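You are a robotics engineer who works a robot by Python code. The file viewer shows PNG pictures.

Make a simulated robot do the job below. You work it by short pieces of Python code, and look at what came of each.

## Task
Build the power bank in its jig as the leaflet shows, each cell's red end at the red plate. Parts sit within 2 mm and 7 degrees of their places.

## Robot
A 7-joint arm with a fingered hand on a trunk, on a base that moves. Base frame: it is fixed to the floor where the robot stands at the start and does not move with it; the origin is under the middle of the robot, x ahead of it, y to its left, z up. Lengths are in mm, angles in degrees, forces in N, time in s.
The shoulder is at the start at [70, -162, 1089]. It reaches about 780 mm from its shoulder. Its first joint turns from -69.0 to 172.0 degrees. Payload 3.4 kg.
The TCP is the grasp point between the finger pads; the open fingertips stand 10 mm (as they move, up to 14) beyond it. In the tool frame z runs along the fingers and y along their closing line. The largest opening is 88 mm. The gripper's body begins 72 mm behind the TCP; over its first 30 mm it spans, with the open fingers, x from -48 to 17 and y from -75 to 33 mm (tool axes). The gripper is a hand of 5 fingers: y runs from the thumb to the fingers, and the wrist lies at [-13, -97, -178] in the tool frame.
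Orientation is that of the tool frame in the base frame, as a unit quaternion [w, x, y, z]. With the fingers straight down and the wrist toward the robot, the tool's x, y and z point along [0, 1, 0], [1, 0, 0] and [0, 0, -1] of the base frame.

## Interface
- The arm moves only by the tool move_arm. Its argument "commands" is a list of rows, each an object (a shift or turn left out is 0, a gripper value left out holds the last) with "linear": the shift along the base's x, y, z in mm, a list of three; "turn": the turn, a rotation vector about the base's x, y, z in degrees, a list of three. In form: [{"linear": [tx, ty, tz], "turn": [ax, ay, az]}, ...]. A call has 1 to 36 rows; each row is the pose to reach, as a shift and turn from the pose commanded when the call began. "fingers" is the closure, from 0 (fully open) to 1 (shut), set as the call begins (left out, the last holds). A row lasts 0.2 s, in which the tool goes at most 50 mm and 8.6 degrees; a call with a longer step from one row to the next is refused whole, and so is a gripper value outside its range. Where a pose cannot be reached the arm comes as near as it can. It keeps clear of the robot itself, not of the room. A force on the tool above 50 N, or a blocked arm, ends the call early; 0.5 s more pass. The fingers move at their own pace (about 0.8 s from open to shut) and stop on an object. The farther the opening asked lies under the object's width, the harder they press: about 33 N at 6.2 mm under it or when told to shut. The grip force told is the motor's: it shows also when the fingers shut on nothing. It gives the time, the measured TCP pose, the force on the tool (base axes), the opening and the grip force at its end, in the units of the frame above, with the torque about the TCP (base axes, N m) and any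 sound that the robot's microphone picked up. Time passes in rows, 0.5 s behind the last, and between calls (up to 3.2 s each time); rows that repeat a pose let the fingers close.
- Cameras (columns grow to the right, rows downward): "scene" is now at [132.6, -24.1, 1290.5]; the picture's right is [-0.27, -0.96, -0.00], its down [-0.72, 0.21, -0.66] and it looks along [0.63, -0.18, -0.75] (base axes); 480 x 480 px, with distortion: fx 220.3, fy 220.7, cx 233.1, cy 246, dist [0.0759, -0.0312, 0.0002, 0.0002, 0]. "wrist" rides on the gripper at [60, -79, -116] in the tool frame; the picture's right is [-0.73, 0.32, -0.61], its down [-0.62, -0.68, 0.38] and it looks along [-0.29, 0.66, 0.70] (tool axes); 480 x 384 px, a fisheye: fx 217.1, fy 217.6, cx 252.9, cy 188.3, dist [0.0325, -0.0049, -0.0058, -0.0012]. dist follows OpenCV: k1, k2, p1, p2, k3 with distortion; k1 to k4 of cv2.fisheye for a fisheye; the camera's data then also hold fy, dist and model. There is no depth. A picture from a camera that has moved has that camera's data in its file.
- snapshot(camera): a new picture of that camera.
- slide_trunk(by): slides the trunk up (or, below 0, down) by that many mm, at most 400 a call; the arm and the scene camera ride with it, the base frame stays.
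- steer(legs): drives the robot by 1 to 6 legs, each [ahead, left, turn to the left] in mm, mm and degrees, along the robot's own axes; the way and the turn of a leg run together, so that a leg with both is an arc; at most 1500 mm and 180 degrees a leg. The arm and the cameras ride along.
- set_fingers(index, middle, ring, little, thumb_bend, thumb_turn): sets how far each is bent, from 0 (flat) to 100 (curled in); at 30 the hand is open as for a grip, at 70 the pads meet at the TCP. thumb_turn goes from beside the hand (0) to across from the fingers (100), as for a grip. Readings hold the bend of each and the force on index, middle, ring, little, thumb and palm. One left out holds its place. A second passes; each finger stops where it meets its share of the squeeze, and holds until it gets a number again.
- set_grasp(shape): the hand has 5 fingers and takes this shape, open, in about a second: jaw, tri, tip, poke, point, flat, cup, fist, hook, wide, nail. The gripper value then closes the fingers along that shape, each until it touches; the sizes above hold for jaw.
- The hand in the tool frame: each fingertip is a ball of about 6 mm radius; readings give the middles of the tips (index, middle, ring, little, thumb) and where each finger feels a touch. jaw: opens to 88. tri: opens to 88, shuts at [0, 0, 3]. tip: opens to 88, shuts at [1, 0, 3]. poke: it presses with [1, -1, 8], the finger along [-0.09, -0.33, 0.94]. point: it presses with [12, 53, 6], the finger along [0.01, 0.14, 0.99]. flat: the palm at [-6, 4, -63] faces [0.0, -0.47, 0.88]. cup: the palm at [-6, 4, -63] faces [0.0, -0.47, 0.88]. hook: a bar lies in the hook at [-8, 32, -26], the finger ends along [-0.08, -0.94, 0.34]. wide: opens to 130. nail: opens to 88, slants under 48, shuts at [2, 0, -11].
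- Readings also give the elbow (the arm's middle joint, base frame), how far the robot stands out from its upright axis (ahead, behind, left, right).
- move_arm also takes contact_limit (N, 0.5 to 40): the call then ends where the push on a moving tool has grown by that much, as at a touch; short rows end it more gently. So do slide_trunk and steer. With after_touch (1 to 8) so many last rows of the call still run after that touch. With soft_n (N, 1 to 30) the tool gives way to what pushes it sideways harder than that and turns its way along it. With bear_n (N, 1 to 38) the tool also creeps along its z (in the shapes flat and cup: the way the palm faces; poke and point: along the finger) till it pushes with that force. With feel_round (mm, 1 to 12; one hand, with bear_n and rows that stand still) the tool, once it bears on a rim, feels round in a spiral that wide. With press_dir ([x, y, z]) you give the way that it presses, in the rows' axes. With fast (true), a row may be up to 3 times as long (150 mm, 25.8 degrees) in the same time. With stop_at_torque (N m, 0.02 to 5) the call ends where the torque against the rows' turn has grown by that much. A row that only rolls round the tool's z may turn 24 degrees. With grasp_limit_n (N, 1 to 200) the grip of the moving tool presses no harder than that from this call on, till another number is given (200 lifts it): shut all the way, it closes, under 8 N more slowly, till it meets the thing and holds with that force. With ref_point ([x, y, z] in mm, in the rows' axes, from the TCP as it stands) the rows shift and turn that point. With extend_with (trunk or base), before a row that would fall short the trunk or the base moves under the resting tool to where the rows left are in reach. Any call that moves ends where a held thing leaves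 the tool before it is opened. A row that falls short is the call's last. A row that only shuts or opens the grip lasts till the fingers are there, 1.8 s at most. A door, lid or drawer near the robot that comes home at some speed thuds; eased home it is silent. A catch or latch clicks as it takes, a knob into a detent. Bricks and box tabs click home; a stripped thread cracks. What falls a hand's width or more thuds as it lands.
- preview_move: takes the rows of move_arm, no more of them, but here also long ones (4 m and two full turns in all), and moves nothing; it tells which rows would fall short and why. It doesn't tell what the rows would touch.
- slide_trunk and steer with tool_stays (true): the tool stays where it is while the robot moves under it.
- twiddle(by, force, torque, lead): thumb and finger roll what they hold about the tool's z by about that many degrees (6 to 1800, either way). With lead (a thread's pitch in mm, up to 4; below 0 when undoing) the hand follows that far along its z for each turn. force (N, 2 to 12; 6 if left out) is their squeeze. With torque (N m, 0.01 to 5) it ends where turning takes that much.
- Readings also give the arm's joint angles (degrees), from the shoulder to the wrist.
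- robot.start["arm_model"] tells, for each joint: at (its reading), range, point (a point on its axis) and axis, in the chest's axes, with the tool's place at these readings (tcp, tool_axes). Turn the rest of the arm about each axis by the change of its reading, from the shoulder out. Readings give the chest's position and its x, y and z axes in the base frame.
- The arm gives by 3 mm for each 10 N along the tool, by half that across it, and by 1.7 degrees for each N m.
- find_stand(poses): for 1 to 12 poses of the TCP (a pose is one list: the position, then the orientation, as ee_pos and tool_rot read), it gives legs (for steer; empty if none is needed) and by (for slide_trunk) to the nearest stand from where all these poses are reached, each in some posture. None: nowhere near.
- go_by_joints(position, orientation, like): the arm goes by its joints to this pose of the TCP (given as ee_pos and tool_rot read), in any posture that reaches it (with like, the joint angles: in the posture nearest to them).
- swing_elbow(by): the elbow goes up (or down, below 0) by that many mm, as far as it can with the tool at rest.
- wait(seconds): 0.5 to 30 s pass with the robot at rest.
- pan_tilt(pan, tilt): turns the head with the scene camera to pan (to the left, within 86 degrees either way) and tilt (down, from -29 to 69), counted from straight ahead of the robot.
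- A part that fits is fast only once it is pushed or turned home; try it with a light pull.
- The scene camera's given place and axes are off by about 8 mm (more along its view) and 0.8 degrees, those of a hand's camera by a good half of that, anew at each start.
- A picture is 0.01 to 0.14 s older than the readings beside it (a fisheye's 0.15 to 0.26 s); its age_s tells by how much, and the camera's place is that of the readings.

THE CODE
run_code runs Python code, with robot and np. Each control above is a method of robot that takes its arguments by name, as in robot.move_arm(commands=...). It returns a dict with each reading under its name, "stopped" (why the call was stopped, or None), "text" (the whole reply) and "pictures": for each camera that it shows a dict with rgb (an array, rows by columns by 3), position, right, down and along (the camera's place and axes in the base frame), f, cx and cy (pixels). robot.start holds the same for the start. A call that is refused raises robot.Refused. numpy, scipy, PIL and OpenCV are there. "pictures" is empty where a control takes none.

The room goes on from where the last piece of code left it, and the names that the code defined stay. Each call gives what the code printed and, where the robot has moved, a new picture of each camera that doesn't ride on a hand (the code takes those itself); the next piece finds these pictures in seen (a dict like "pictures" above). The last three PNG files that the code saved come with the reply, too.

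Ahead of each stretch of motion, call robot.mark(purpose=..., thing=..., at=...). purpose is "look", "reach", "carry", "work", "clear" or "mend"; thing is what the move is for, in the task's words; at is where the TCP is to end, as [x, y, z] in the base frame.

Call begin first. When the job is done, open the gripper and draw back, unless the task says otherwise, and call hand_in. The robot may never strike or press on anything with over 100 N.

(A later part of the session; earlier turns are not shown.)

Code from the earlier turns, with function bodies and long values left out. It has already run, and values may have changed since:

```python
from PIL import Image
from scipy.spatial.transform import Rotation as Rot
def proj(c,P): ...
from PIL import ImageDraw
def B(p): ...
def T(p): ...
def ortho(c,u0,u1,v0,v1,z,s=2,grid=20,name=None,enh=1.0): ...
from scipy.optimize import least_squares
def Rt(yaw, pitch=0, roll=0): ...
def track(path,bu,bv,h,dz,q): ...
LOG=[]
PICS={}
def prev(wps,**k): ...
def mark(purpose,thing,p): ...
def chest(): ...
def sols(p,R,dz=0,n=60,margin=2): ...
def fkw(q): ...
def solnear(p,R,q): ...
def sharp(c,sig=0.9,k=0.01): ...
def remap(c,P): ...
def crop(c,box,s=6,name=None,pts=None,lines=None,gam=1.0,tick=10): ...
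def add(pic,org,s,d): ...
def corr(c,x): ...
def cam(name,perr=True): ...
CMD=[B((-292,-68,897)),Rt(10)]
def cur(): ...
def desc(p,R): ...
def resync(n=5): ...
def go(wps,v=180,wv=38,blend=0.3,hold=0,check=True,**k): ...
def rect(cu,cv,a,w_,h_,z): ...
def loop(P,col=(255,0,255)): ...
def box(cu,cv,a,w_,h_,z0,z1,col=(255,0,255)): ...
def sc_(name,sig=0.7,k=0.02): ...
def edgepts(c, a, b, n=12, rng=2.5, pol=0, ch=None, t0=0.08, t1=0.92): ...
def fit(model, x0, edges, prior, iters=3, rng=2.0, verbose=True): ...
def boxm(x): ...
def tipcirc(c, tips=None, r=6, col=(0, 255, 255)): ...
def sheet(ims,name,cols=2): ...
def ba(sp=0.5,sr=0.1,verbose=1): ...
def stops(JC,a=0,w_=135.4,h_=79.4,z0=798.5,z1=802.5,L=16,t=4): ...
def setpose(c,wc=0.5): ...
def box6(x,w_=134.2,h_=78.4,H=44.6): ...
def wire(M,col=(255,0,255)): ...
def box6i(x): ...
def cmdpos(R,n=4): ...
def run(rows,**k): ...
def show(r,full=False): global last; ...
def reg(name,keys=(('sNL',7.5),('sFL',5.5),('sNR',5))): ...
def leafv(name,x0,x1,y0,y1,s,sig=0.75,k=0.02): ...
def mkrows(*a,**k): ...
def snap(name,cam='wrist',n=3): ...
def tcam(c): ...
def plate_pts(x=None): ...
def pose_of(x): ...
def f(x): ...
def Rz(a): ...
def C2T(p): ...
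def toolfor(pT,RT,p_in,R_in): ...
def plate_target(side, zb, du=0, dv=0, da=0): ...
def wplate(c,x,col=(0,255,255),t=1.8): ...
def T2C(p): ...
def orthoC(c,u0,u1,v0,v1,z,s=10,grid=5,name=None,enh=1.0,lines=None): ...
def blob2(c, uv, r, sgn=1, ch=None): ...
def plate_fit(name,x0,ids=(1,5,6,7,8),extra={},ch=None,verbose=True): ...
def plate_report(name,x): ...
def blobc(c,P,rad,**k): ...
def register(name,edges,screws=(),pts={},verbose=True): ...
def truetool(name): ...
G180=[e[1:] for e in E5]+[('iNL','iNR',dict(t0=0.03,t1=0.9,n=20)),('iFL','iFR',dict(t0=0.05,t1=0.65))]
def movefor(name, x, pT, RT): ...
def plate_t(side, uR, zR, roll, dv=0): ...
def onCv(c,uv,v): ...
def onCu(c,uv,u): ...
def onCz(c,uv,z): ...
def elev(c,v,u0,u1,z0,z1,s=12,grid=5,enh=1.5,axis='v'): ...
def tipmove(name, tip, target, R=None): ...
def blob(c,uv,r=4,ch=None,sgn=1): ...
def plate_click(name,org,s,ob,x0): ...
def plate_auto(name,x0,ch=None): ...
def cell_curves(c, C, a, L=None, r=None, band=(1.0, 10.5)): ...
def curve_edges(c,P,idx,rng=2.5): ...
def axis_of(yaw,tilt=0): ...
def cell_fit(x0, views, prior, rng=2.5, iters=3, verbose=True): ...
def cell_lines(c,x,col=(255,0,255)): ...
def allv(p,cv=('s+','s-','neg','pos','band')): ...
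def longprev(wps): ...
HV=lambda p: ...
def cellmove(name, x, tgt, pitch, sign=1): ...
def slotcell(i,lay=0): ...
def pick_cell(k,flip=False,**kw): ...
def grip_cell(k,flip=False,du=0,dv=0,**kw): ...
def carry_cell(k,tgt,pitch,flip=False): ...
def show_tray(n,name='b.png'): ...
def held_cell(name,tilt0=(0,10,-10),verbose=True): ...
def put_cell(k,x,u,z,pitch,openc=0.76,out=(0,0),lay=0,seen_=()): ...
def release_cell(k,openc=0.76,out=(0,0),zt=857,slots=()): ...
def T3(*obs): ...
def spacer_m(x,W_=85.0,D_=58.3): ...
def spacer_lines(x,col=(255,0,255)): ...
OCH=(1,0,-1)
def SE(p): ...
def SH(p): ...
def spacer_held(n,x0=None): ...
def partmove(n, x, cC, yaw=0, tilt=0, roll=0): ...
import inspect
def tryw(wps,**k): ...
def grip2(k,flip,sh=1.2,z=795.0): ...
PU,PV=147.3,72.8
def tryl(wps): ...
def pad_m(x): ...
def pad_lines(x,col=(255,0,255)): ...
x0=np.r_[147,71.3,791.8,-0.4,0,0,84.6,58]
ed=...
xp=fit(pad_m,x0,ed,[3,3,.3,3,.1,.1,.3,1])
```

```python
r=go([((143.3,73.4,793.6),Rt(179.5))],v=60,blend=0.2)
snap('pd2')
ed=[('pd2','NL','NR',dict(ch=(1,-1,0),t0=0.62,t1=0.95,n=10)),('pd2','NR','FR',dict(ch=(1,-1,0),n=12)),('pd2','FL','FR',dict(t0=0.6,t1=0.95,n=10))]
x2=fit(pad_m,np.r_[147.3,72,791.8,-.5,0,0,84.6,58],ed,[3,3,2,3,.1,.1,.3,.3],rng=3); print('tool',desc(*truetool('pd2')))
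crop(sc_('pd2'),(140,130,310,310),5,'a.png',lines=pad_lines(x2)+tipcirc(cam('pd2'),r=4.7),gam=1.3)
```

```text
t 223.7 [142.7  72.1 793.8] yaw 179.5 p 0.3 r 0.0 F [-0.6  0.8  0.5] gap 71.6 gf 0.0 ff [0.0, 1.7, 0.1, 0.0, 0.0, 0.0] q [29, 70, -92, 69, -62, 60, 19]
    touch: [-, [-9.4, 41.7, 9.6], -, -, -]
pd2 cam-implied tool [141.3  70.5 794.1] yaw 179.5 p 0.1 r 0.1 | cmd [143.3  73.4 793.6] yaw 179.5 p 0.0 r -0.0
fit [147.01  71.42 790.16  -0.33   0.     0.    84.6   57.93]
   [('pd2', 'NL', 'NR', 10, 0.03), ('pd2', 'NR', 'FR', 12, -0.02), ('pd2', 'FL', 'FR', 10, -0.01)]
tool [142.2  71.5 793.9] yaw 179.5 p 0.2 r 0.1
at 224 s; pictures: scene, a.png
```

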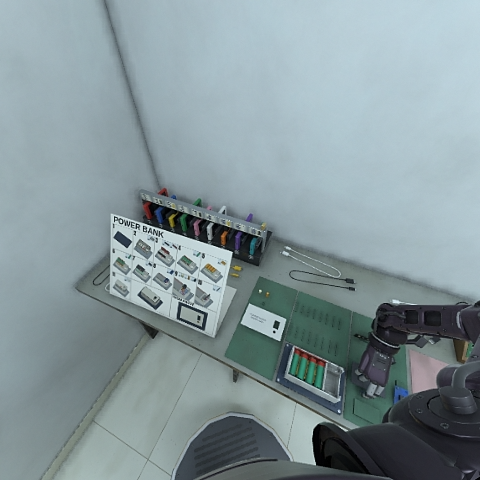

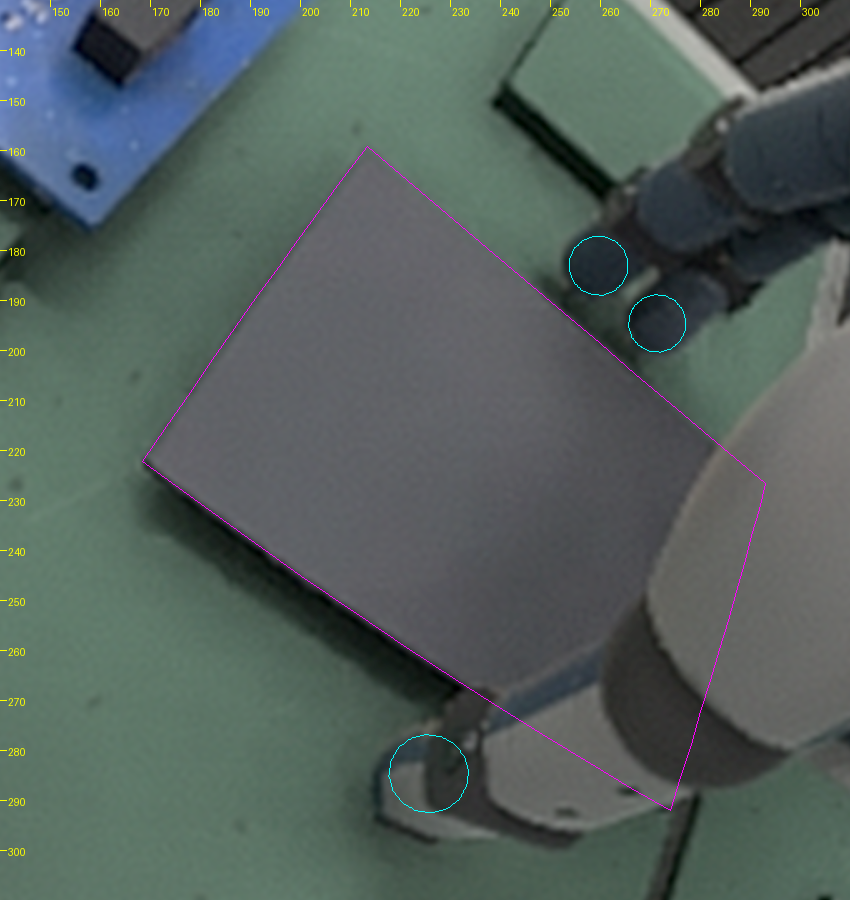

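```python
r=run([{'linear':[0,0,0.4]}]*2,fingers=0.425)
print(r['fingertips'])
snap('pd3')
ed=[('pd3','NL','NR',dict(ch=(1,-1,0),t0=0.62,t1=0.95,n=10)),('pd3','NR','FR',dict(ch=(1,-1,0),n=12)),('pd3','FL','FR',dict(t0=0.6,t1=0.95,n=10))]
x3=fit(pad_m,x2,ed,[3,3,1,3,2,2,.1,.1],rng=3); print('tool',desc(*truetool('pd3')))
crop(sc_('pd3'),(140,130,310,310),5,'a.png',lines=pad_lines(x3)+tipcirc(cam('pd3'),r=4.7),gam=1.3)
```

```text
t 225.2 [142.   72.1 795. ] yaw 179.5 p 0.1 r 0.1 F [-0.5 -0.4  8.1] gap 28.2 gf 4.0 ff [2.6, 3.9, 0.1, 0.0, 6.5, 0.0] q [29, 71, -92, 70, -62, 61, 19]
    touch: [[7.5, 17.0, 6.1], [-6.8, 16.7, 6.3], -, -, [-2.3, -16.7, 7.0]]
[[6.8, 19.9, 2.8], [-8.5, 20.0, 2.9], [-21.0, -6.2, -52.7], [-30.1, -6.8, -57.2], [-0.1, -16.2, 1.5]]
pd3 cam-implied tool [141.4  70.4 795.8] yaw 179.5 p 0.1 r 0.1 | cmd [143.3  73.4 794. ] yaw 179.5 p 0.0 r -0.0
fit [146.58  67.23 790.29   5.62  19.79   1.18  84.6   57.93]
   [('pd3', 'NL', 'NR', 0, None), ('pd3', 'NR', 'FR', 12, -0.01), ('pd3', 'FL', 'FR', 10, -0.11)]
tool [141.8  71.5 795.3] yaw 179.5 p 0.1 r 0.1
at 225 s; pictures: scene, a.png
```

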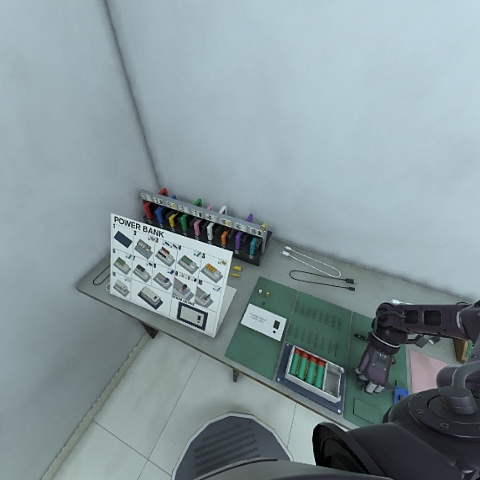

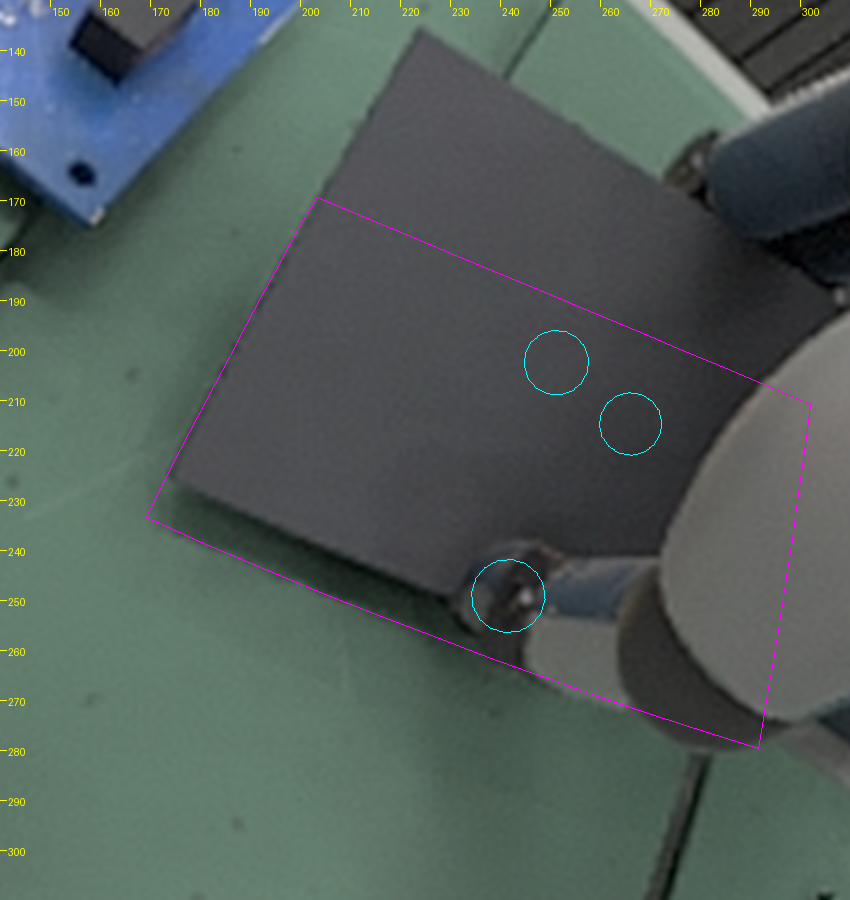

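```python
print(last['text'])
c=cam('pd3')
clk={'NR':(223.6,135.5),'FR':(174.5,225.2)}
pe={'N':[(250,151.2),(270,164.5),(295,182)],'F':[(200,237),(228,248.8)],'R':[(200,177.5)]}
def f(x):
    M=pad_m(np.r_[x,84.6,58]); r=[proj(c,B(M[k]))[0]-np.array(q) for k,q in clk.items()]
    for e,(a,b) in (('N',('NL','NR')),('F',('FL','FR')),('R',('NR','FR'))):
        uv=proj(c,B(np.linspace(M[a],M[b],400)))
        for q in pe[e]: r.append([np.linalg.norm(uv-q,axis=1).min()])
    return np.concatenate(r)
o=least_squares(f,[147,62,802,0,0,-25]); x3=np.r_[o.x,84.6,58]; print(x3.round(1),o.fun.round(1))
ed=[('pd3','NL','NR',dict(ch=(1,-1,0),t0=0.62,t1=0.95,n=10)),('pd3','NR','FR',dict(ch=(1,-1,0),n=12)),('pd3','FL','FR',dict(t0=0.6,t1=0.95,n=10)),('pd3','NL','NR',dict(t0=0.3,t1=0.5,n=5))]
x3=fit(pad_m,x3,ed,[3,3,3,3,5,5,.1,.1],rng=2)
pw,Rw=truetool('pd3')
for k,p in pad_m(x3).items():
    if k[0]!='b': print(k,p.round(1),(Rw.T@(B(p)-pw)).round(1))
crop(sc_('pd3'),(140,110,340,310),5,'a.png',lines=pad_lines(x3)+tipcirc(cam('pd3'),r=4.7),gam=1.5)
crop(sharp(snap('s4','scene'),0.7,0.02),(340,340,420,420),11,'b.png',gam=1.4)
```

```text
time: 225.2
ee_pos: [478.7, -266.0, 795.0]
tool_rot: [0.0, -0.542, 0.84, -0.001]
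wrist_force: [-0.2, 0.6, 8.1]
ft_torque: [0.03, 0.03, 0.02]
finger_gap: 28.2
gripper_force: 4.0
shape: tri
bend: [58.0, 59.0, 99.0, 100.0, 59.0, 100.0]
finger forces: [2.6, 3.9, 0.1, 0.0, 6.5, 0.0]
fingertips: [[6.8, 19.9, 2.8], [-8.5, 20.0, 2.9], [-21.0, -6.2, -52.7], [-30.1, -6.8, -57.2], [-0.1, -16.2, 1.5]]
touch: [[7.5, 17.0, 6.1], [-6.8, 16.7, 6.3], -, -, [-2.3, -16.7, 7.0]]
joint angles: [29.2, 70.7, -91.7, 69.5, -62.0, 60.7, 19.4]
elbow: [447.0, -293.7, 1203.4]
joints allow a turn about the tool's z of: [190.0, -130.0]
trunk travel left (down, up): [-805.0, 135.0]
robot x, y, heading: [191.9, 90.5, 16.6]
stands out: [311.0, 261.0, 261.0, 553.0]
chest position: [192.4, 90.1, 1317.0]
chest axes: [[0.9583, 0.2857, 0.0005], [-0.2857, 0.9583, 0.0016], [0.0, -0.0017, 1.0]]
head pan, tilt: [-15.9, 48.8]
[148.9  68.  809.3  11.2   1.6 -35.5  84.6  58. ] [ 0.3 -0.4  0.1  0.   0.5  0.3  0.3  0.1  0.1  0.2]
fit [149.36  69.18 809.92  11.85   1.17 -40.87  84.6   58.  ]
   [('pd3', 'NL', 'NR', 10, -0.0), ('pd3', 'NR', 'FR', 12, -0.01), ('pd3', 'FL', 'FR', 10, -0.01), ('pd3', 'NL', 'NR', 4, -0.01)]
NL [112.9  39.1 829.8] [-28.6  32.6 -34.6]
NR [195.6  56.5 828. ] [ 54.   14.5 -32.7]
FR [185.9  99.2 790.1] [ 43.8 -28.1   5.3]
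FL [103.1  81.9 791.8] [-38.9 -10.    3.4]
at 225 s; pictures: a.png, b.png
```

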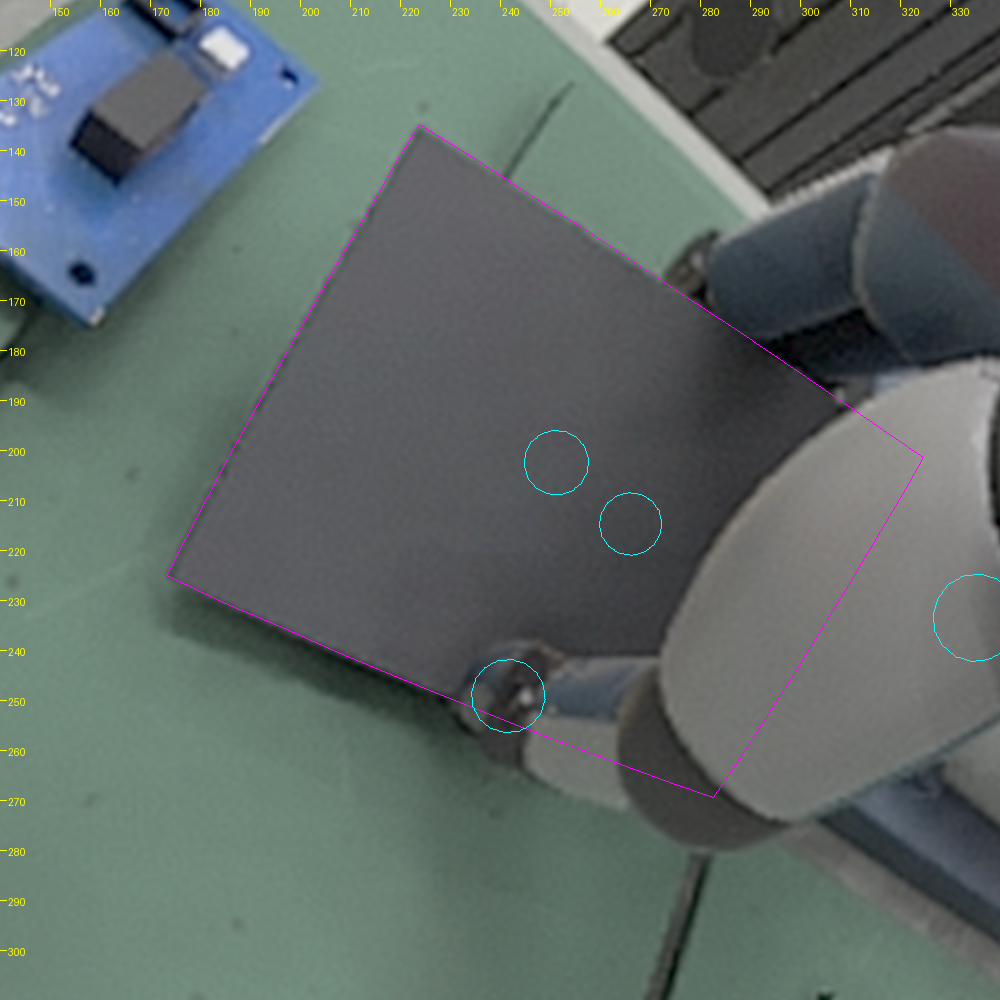

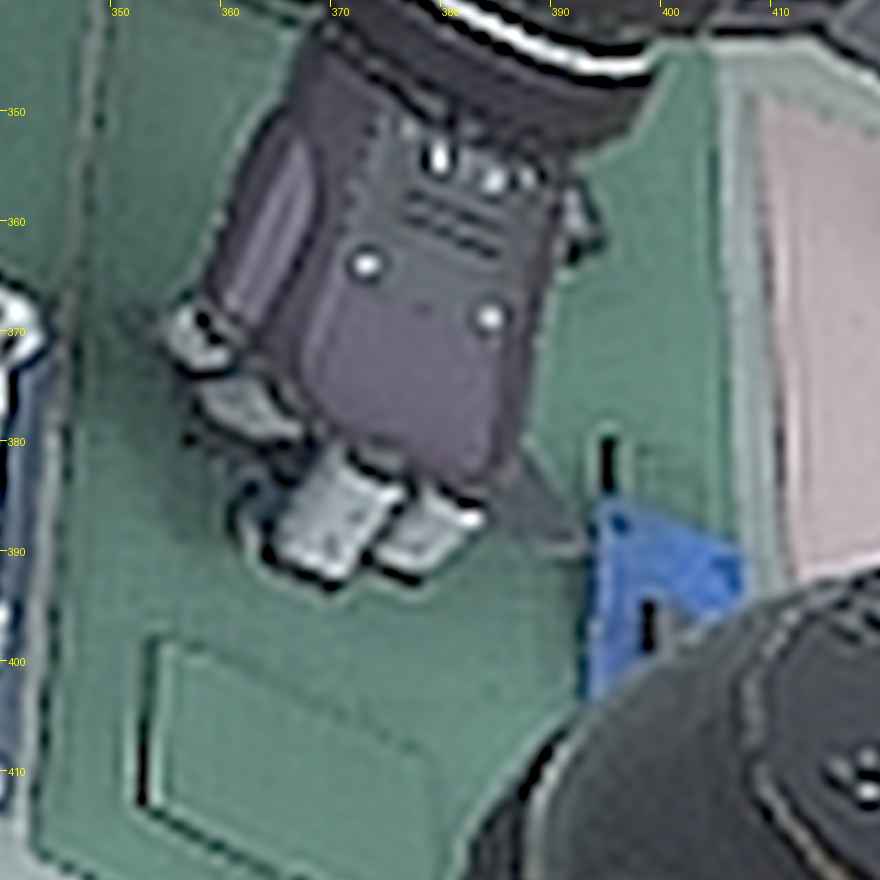

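```python
mark('mend','pad',T(CMD[0])+[0,0,1])
r=run([{'linear':[0,0,1.0]}],fingers=0.5)
print(r['fingertips'])
snap('pd4')
crop(sc_('pd4'),(140,110,340,310),5,'a.png',lines=pad_lines(x2)+tipcirc(cam('pd4'),r=4.7),gam=1.5)
```

```text
t 226.0 [143.6  73.6 793.7] yaw 179.5 p 0.3 r 0.0 F [ 0.  -0.3 -0.4] gap 41.6 gf 0.0 ff [0.1, 0.0, 0.0, 0.0, 0.1, 0.0] q [29, 70, -92, 69, -62, 61, 19]
[[7.8, 26.9, 3.6], [-7.9, 27.1, 2.3], [-20.2, -5.6, -48.0], [-29.8, -7.3, -53.2], [-0.2, -28.7, 3.0]]
pd4 cam-implied tool [141.7  72.6 793.9] yaw 179.5 p 0.2 r 0.1 | cmd [143.3  73.4 795. ] yaw 179.5 p 0.0 r -0.0
at 226 s; pictures: scene, a.png
```

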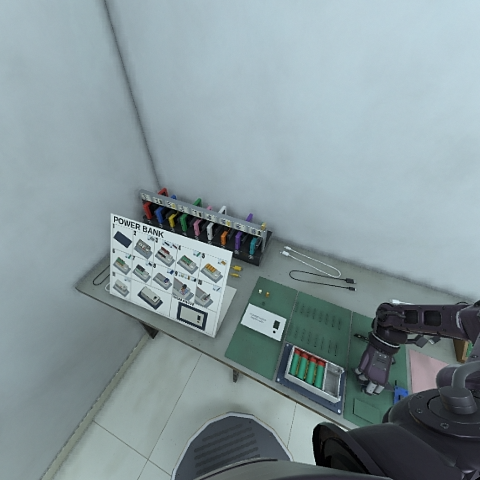

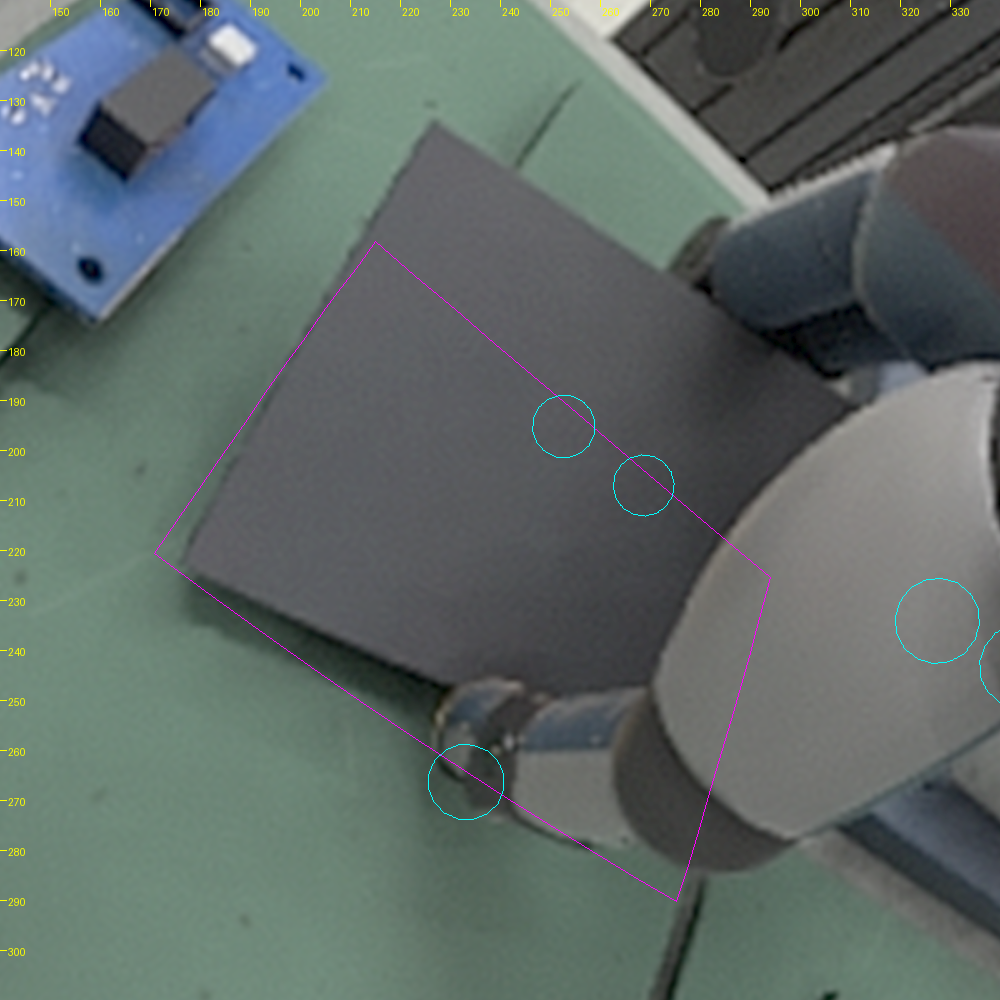

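```python
snap('pd5')
print(PICS['pd5'].get('age_s'))
crop(sc_('pd5'),(140,110,340,310),5,'a.png',lines=pad_lines(x2)+tipcirc(cam('pd5'),r=4.7),gam=1.5)
```

```text
pd5 cam-implied tool [141.7  72.6 793.9] yaw 179.5 p 0.2 r 0.1 | cmd [143.3  73.4 795. ] yaw 179.5 p 0.0 r -0.0
0.213
at 226 s; pictures: a.png
```

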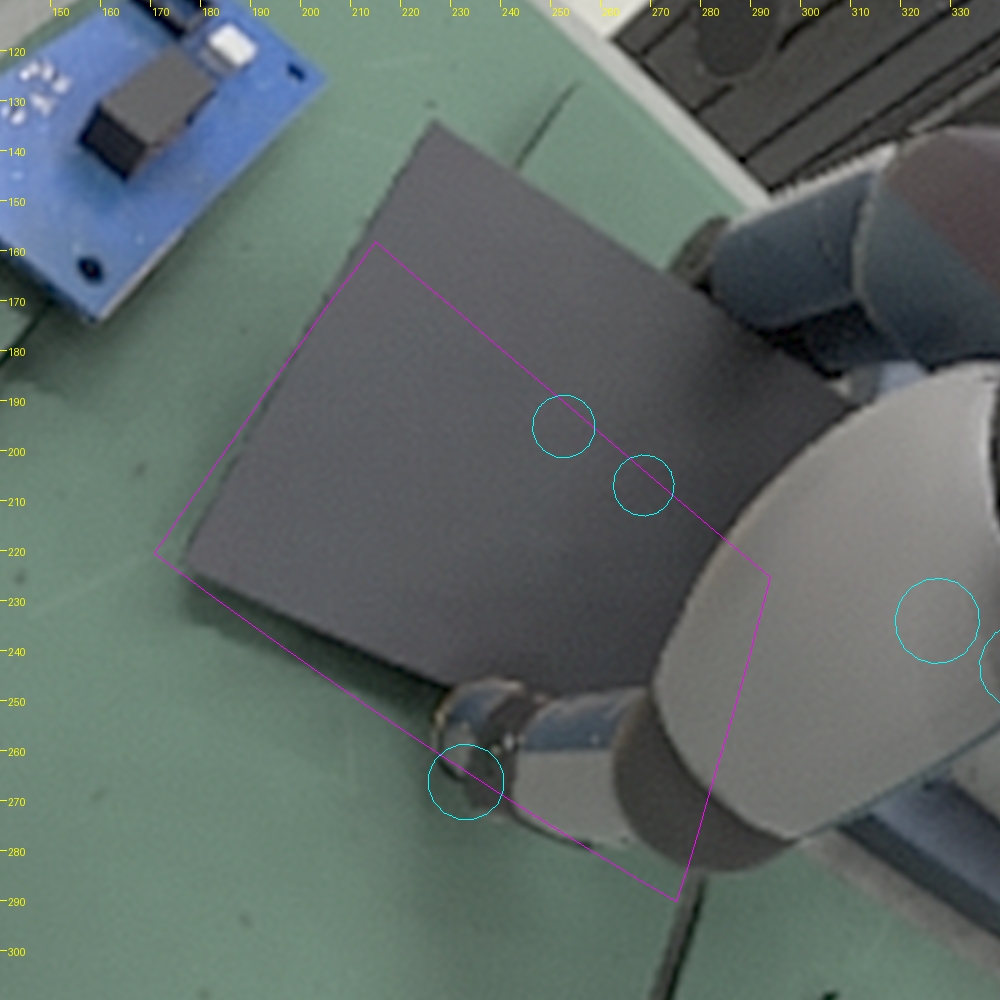

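```python
r=robot.wait(seconds=0.5); show(r); print(r['fingertips'])
snap('pd5')
crop(sc_('pd5'),(140,110,340,310),5,'a.png',lines=pad_lines(x2)+tipcirc(cam('pd5'),r=4.7),gam=1.5)
```

```text
t 226.5 [142.6  73.5 793.9] yaw 179.5 p 0.2 r 0.1 F [-0.  -0.4  0.3] gap 43.5 gf 0.0 ff [0.0, 0.0, 0.0, 0.1, 0.0, 0.1] q [29, 71, -92, 69, -62, 61, 20]
    mean force: [0.08, -0.2, 0.35]
[[7.2, 27.5, 3.4], [-8.0, 27.8, 2.7], [-20.3, -6.1, -46.4], [-30.6, -6.5, -52.1], [-0.2, -28.7, 3.0]]
pd5 cam-implied tool [142.3  72.5 794.7] yaw 179.5 p 0.2 r 0.1 | cmd [143.3  73.4 795. ] yaw 179.5 p 0.0 r -0.0
at 226 s; pictures: scene, a.png
```

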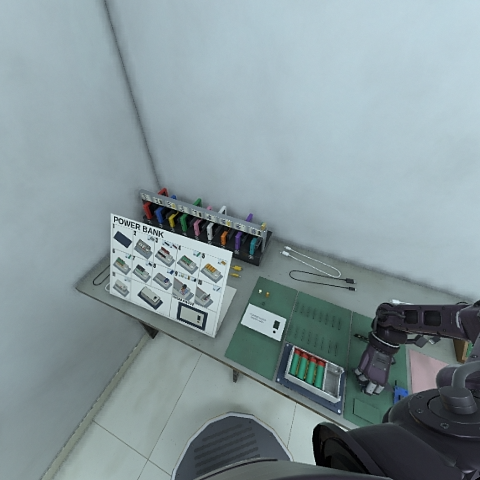

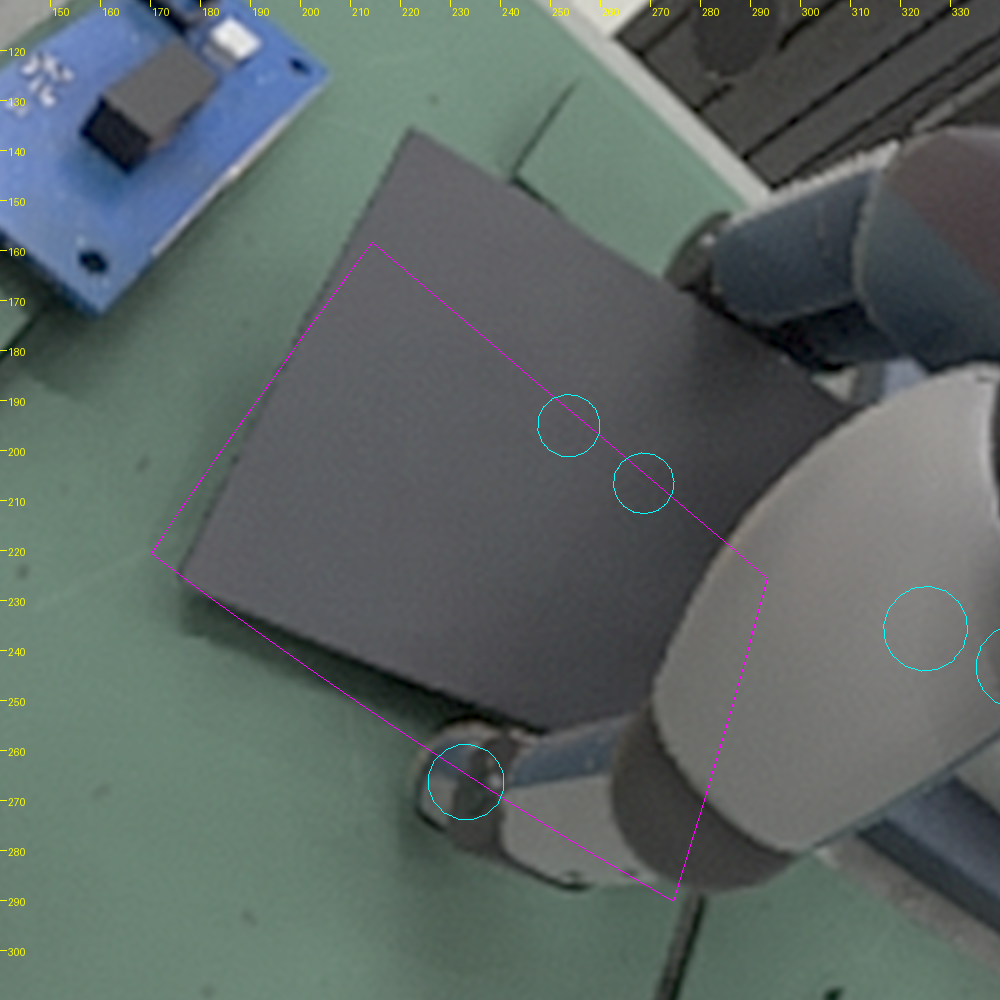

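```python
def padfit(n,clk,pe,x0,W=(84.6,58)):
    c=cam(n)
    def f(x):
        M=pad_m(np.r_[x,W]); r=[proj(c,B(M[k]))[0]-np.array(q) for k,q in clk.items()]
        for e,(a,b) in (('N',('NL','NR')),('F',('FL','FR')),('R',('NR','FR')),('L',('NL','FL'))):
            uv=proj(c,B(np.linspace(M[a],M[b],60)))
            for q in pe.get(e,[]):
                i=min(np.linalg.norm(uv-q,axis=1).argmin(),58); d=uv[i+1]-uv[i]; d/=np.linalg.norm(d); w=np.array(q)-uv[i]; r.append([d[0]*w[1]-d[1]*w[0]])
        return np.concatenate(r)
    o=least_squares(f,x0[:6]); x=np.r_[o.x,W]; print(x.round(1),np.abs(o.fun).max().round(1)); return x
x5=padfit('pd5',{'NR':(222,135.3),'FR':(176,224.5)},{'N':[(240,145.3),(270,164),(310,191)],'F':[(200,236.5),(245,254.5)]},x3)
ed=[('pd5','NL','NR',dict(ch=(1,-1,0),t0=0.62,t1=0.95,n=10)),('pd5','NR','FR',dict(ch=(1,-1,0),n=12)),('pd5','FL','FR',dict(t0=0.5,t1=0.95,n=12)),('pd5','NL','NR',dict(t0=0.15,t1=0.5,n=8))]
x5=fit(pad_m,x5,ed,[3,3,3,3,5,5,.1,.1],rng=1.5)
pw,Rw=truetool('pd5')
for k,p in pad_m(x5).items():
    if k[0]!='b': print(k,p.round(1),(Rw.T@(B(p)-pw)).round(1))
crop(sc_('pd5'),(140,110,340,310),5,'a.png',lines=pad_lines(x5)+loop(rect([147.2,72.6,790],61,36,-0.5),(255,255,0)) if False else pad_lines(x5),gam=1.8)
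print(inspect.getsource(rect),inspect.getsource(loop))
```

```text
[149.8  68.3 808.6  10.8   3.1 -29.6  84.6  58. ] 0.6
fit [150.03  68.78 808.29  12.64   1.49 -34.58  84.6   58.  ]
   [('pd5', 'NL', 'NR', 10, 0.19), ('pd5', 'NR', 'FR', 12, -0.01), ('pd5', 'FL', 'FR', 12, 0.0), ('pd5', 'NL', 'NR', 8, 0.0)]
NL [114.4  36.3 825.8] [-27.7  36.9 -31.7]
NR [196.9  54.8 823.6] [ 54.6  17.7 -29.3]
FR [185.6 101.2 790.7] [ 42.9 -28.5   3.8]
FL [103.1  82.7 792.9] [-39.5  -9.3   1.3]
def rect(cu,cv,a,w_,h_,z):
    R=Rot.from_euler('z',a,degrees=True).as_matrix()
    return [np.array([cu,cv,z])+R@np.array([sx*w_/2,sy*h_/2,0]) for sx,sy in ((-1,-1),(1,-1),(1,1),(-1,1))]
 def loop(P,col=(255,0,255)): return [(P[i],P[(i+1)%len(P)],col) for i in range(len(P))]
at 226 s; pictures: a.png
```

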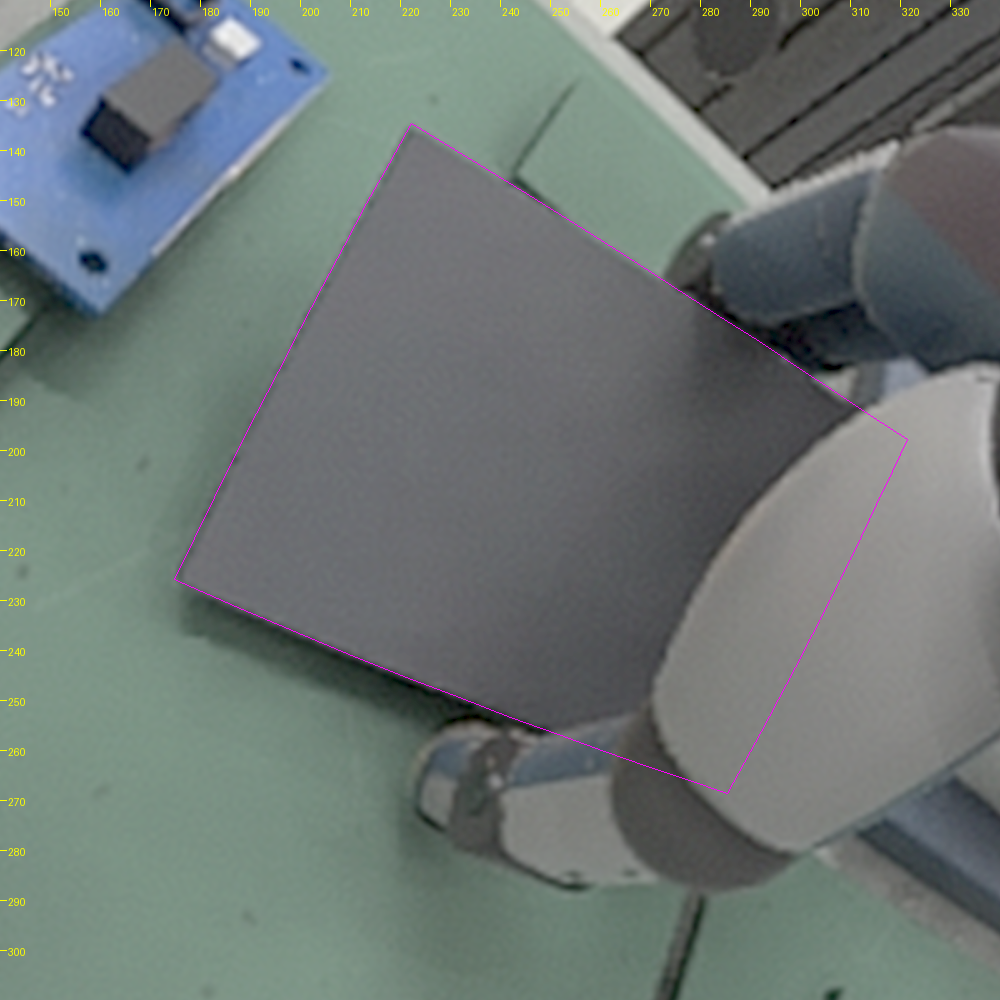

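```python
p=T(CMD[0]); mark('mend','pad',p+[0,-3,0.6])
r=go([(p+[0,-3,0.6],None)],v=8,hold=1,fingers=0.02)
print(r['fingertips'])
snap('pd6')
crop(sc_('pd6'),(140,110,340,310),5,'a.png',lines=pad_lines(x2)+tipcirc(cam('pd6'),r=4.7),gam=1.5)
```

```text
t 232.4 [142.8  70.9 796. ] yaw 179.5 p 0.2 r 0.1 F [-0.  -0.4  0.5] gap 79.8 gf 0.0 ff [0.0, 0.1, 0.1, 0.1, 0.0, 0.0] q [29, 71, -92, 70, -62, 60, 20]
[[8.3, 47.6, 2.1], [-7.3, 49.1, 2.8], [-20.3, -6.1, -46.4], [-30.6, -6.5, -52.1], [-0.6, -49.6, 0.9]]
pd6 cam-implied tool [141.9  69.6 796.3] yaw 179.5 p 0.3 r 0.1 | cmd [143.3  70.4 795.6] yaw 179.5 p 0.0 r -0.0
at 233 s; pictures: scene, a.png
```

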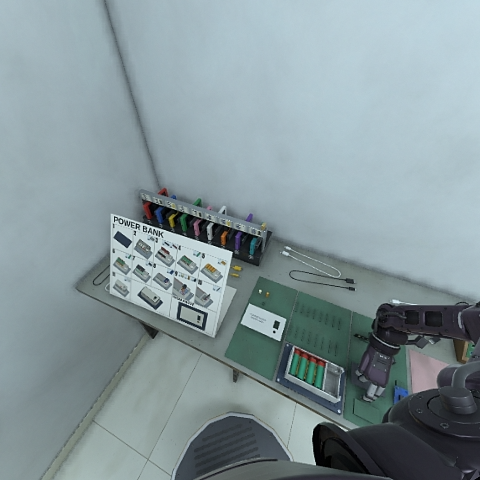

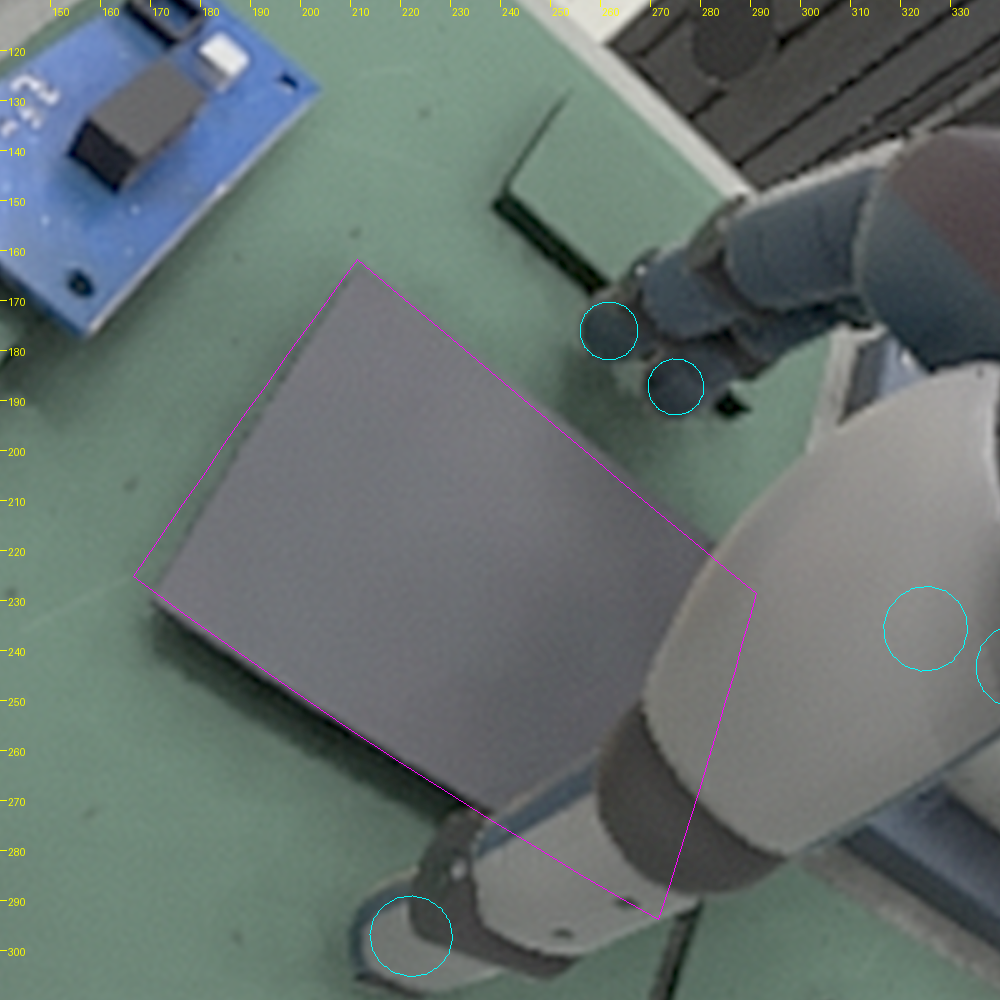

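```python
GR=(1,-1,0)
ed=[('pd6','NL','NR',dict(ch=GR,t0=0.62,t1=0.95,n=10)),('pd6','NR','FR',dict(ch=GR,n=12)),('pd6','FL','FR',dict(t0=0.5,t1=0.95,n=12)),('pd6','NL','NR',dict(ch=GR,t0=0.15,t1=0.5,n=8))]
x6=fit(pad_m,np.r_[146,71,791,2,0,0,84.6,58],ed,[3,3,.5,3,.1,.1,.1,.1],rng=3); print('tool',desc(*truetool('pd6')))
# original pose, several views
ed=[('pd1','NL','NR',dict(ch=GR,t0=0.05,t1=0.95,n=14)),('pd1','NR','FR',dict(ch=GR,n=12)),('pd1','FL','FR',dict(t0=0.4,t1=0.95,n=10)),
('pd2','NL','NR',dict(ch=GR,t0=0.62,t1=0.95,n=10)),('pd2','NR','FR',dict(ch=GR,n=12)),('pd2','FL','FR',dict(t0=0.6,t1=0.95,n=10))]
for n in ('oH','dH','hH'): ed+=[(n,'NL','NR',dict(t0=0.05,t1=0.45,n=8)),(n,'NL','FL',dict(n=8)),(n,'FL','FR',dict(ch=GR,t0=0.05,t1=0.3,n=6))]
ed+=[('pD','NL','NR',dict(ch=GR,t0=0.05,t1=0.75,n=8)),('pD','NL','FL',dict(ch=GR,n=8)),('pD','FL','FR',dict(ch=GR,t0=0.05,t1=0.75,n=6)),('sp1','NR','FR',dict(ch=GR,n=8)),('sp1','NL','NR',dict(t0=0.75,t1=0.95,n=6)),('sp1','FL','FR',dict(ch=GR,t0=0.45,t1=0.95,n=6)),('k4','FL','FR',dict(n=8)),('k4','NL','FL',dict(ch=GR,t0=0.3,n=8))]
xo=fit(pad_m,np.r_[147.3,72.5,791.3,-.5,0,0,84.6,58],ed,[3,3,3,3,.1,.1,1,1],rng=2.5)
def elevT(c,v,u0,u1,z0,z1,s=14,enh=1.8):
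    us=u0+(np.arange(int((u1-u0)*s))+.5)/s; zs=z1-(np.arange(int((z1-z0)*s))+.5)/s
    X,Z=np.meshgrid(us,zs); im=remap(c,B(np.stack([X,np.full_like(X,v),Z],-1))); im=(255*(im/255.)**(1/enh)).astype(np.uint8)
    im=Image.fromarray(im); d=ImageDraw.Draw(im)
    for z in range(int(z0)+1,int(z1),2): d.line([0,(z1-z)*s,8,(z1-z)*s],fill=(255,255,0)); d.text((10,(z1-z)*s-5),str(z),fill=(255,255,0))
    return im
sheet([elevT(sc_('pd2'),100.0,150,195,774,796),elevT(sc_('pd6'),101,150,195,774,796),elevT(sc_('k2'),101.8,100,145,774,796),elevT(sc_('k1'),101.8,100,145,774,796),elevT(sc_('pd2'),9.7,140,185,774,796),elevT(sc_('pd1'),9.7,140,185,774,796)],'a.png',2)
```

```text
fit [145.92  71.43 792.17   2.04  -0.    -0.02  84.6   58.04]
   [('pd6', 'NL', 'NR', 10, -0.1), ('pd6', 'NR', 'FR', 12, -0.02), ('pd6', 'FL', 'FR', 12, 0.1), ('pd6', 'NL', 'NR', 8, -0.1)]
tool [142.5  70.3 796.1] yaw 179.5 p 0.2 r 0.1
fit [147.02  71.81 791.36  -0.81   1.44  -0.03  84.77  57.65]
   [('pd1', 'NL', 'NR', 14, -1.05), ('pd1', 'NR', 'FR', 12, -0.15), ('pd1', 'FL', 'FR', 10, -1.18), ('pd2', 'NL', 'NR', 10, 0.24), ('pd2', 'NR', 'FR', 12, 0.15), ('pd2', 'FL', 'FR', 10, 0.31), ('oH', 'NL', 'NR', 8, 0.1), ('oH', 'NL', 'FL', 8, -0.15), ('oH', 'FL', 'FR', 6, 0.0), ('dH', 'NL', 'NR', 8, -0.05), ('dH', 'NL', 'FL', 8, -0.3), ('dH', 'FL', 'FR', 6, 0.05), ('hH', 'NL', 'NR', 8, -0.1), ('hH', 'NL', 'FL', 8, -0.2), ('hH', 'FL', 'FR', 6, -0.19), ('pD', 'NL', 'NR', 8, 1.26), ('pD', 'NL', 'FL', 8, 0.59), ('pD', 'FL', 'FR', 3, 1.72), ('sp1', 'NR', 'FR', 8, 0.06), ('sp1', 'NL', 'NR', 6, -0.81), ('sp1', 'FL', 'FR', 6, -0.96), ('k4', 'FL', 'FR', 8, 0.37), ('k4', 'NL', 'FL', 8, -0.0)]
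at 233 s; pictures: a.png
```

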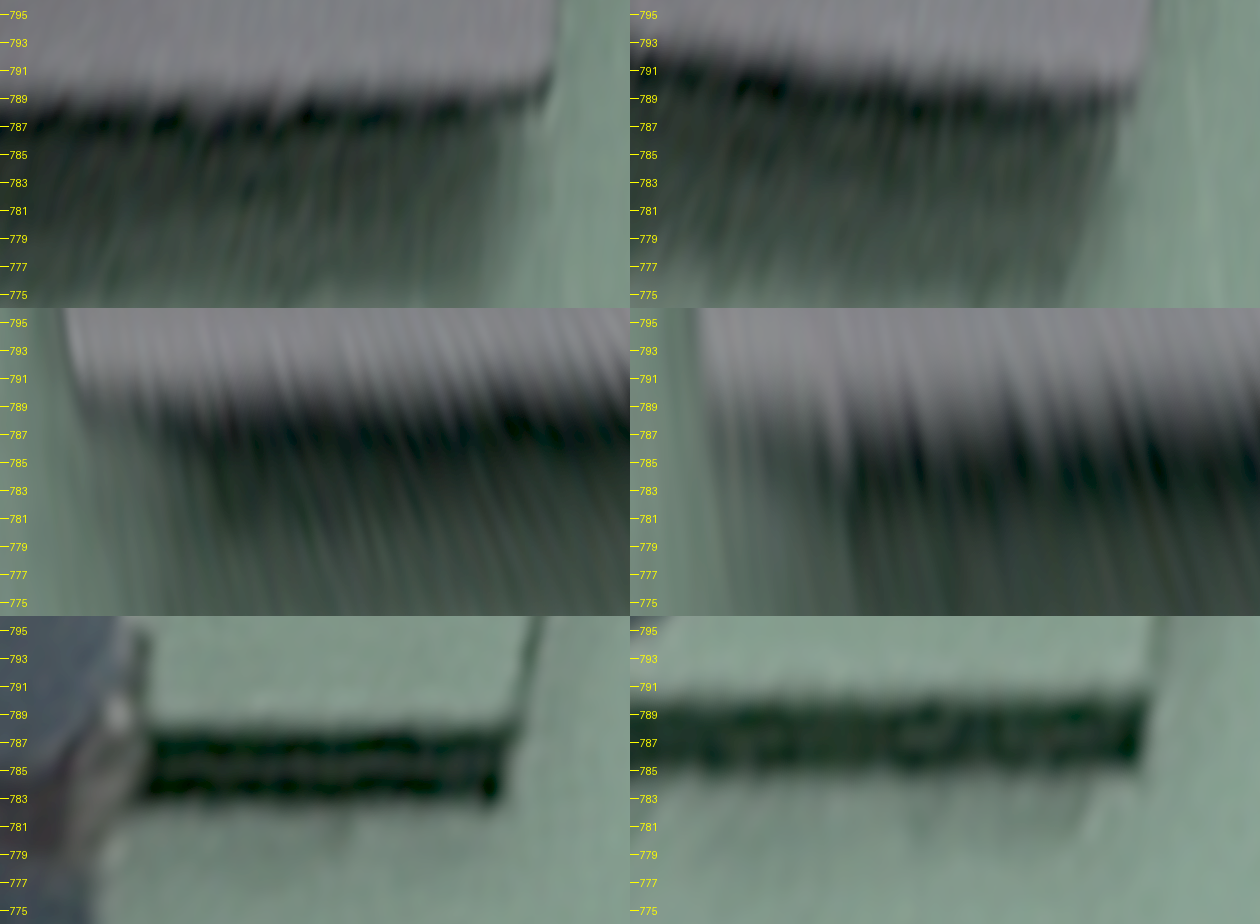

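```python
p=T(CMD[0]); tg=p+[-0.5,0.8,-1.1]; mark('mend','pad',tg)
r=go([(tg,Rt(182.0))],v=8,wv=10,hold=1,fingers=0.25,grasp_limit_n=3)
print(r['fingertips'])
snap('pd7')
ed=[('pd7','NL','NR',dict(ch=GR,t0=0.62,t1=0.95,n=10)),('pd7','NR','FR',dict(ch=GR,n=12)),('pd7','FL','FR',dict(t0=0.6,t1=0.95,n=12))]
x7=fit(pad_m,x6,ed,[3,3,.5,3,.1,.1,.1,.1],rng=3); pw,Rw=truetool('pd7'); print('tool',desc(pw,Rw),'pad in tool',(Rw.T@(B(x7[:3])-pw)).round(1))
crop(sc_('pd7'),(140,110,340,310),5,'a.png',lines=pad_lines(x7)+tipcirc(cam('pd7'),r=4.7),gam=1.5)
```

```text
t 233.9 [142.2  69.9 793.9] yaw -178.1 p 0.3 r 0.0 F [-0.3  0.1  0.1] gap 65.8 gf 0.1 ff [0.1, 0.0, 0.0, 0.0, 0.0, 0.0] q [30, 71, -92, 71, -64, 60, 20]
[[7.4, 38.5, 3.6], [-7.7, 39.2, 2.9], [-21.1, -6.0, -44.9], [-31.2, -7.2, -51.7], [0.0, -39.3, 3.4]]
pd7 cam-implied tool [142.1  68.6 794.3] yaw -178.2 p 0.2 r 0.2 | cmd [142.8  71.2 794.5] yaw -178.0 p 0.0 r -0.0
fit [146.46  71.58 791.81   2.18   0.01  -0.01  84.6   58.02]
   [('pd7', 'NL', 'NR', 10, 0.09), ('pd7', 'NR', 'FR', 12, -0.01), ('pd7', 'FL', 'FR', 12, 0.0)]
tool [142.2  69.5 794.1] yaw -178.2 p 0.2 r 0.1 pad in tool [ 4.3 -2.   2.3]
at 234 s; pictures: scene, a.png
```

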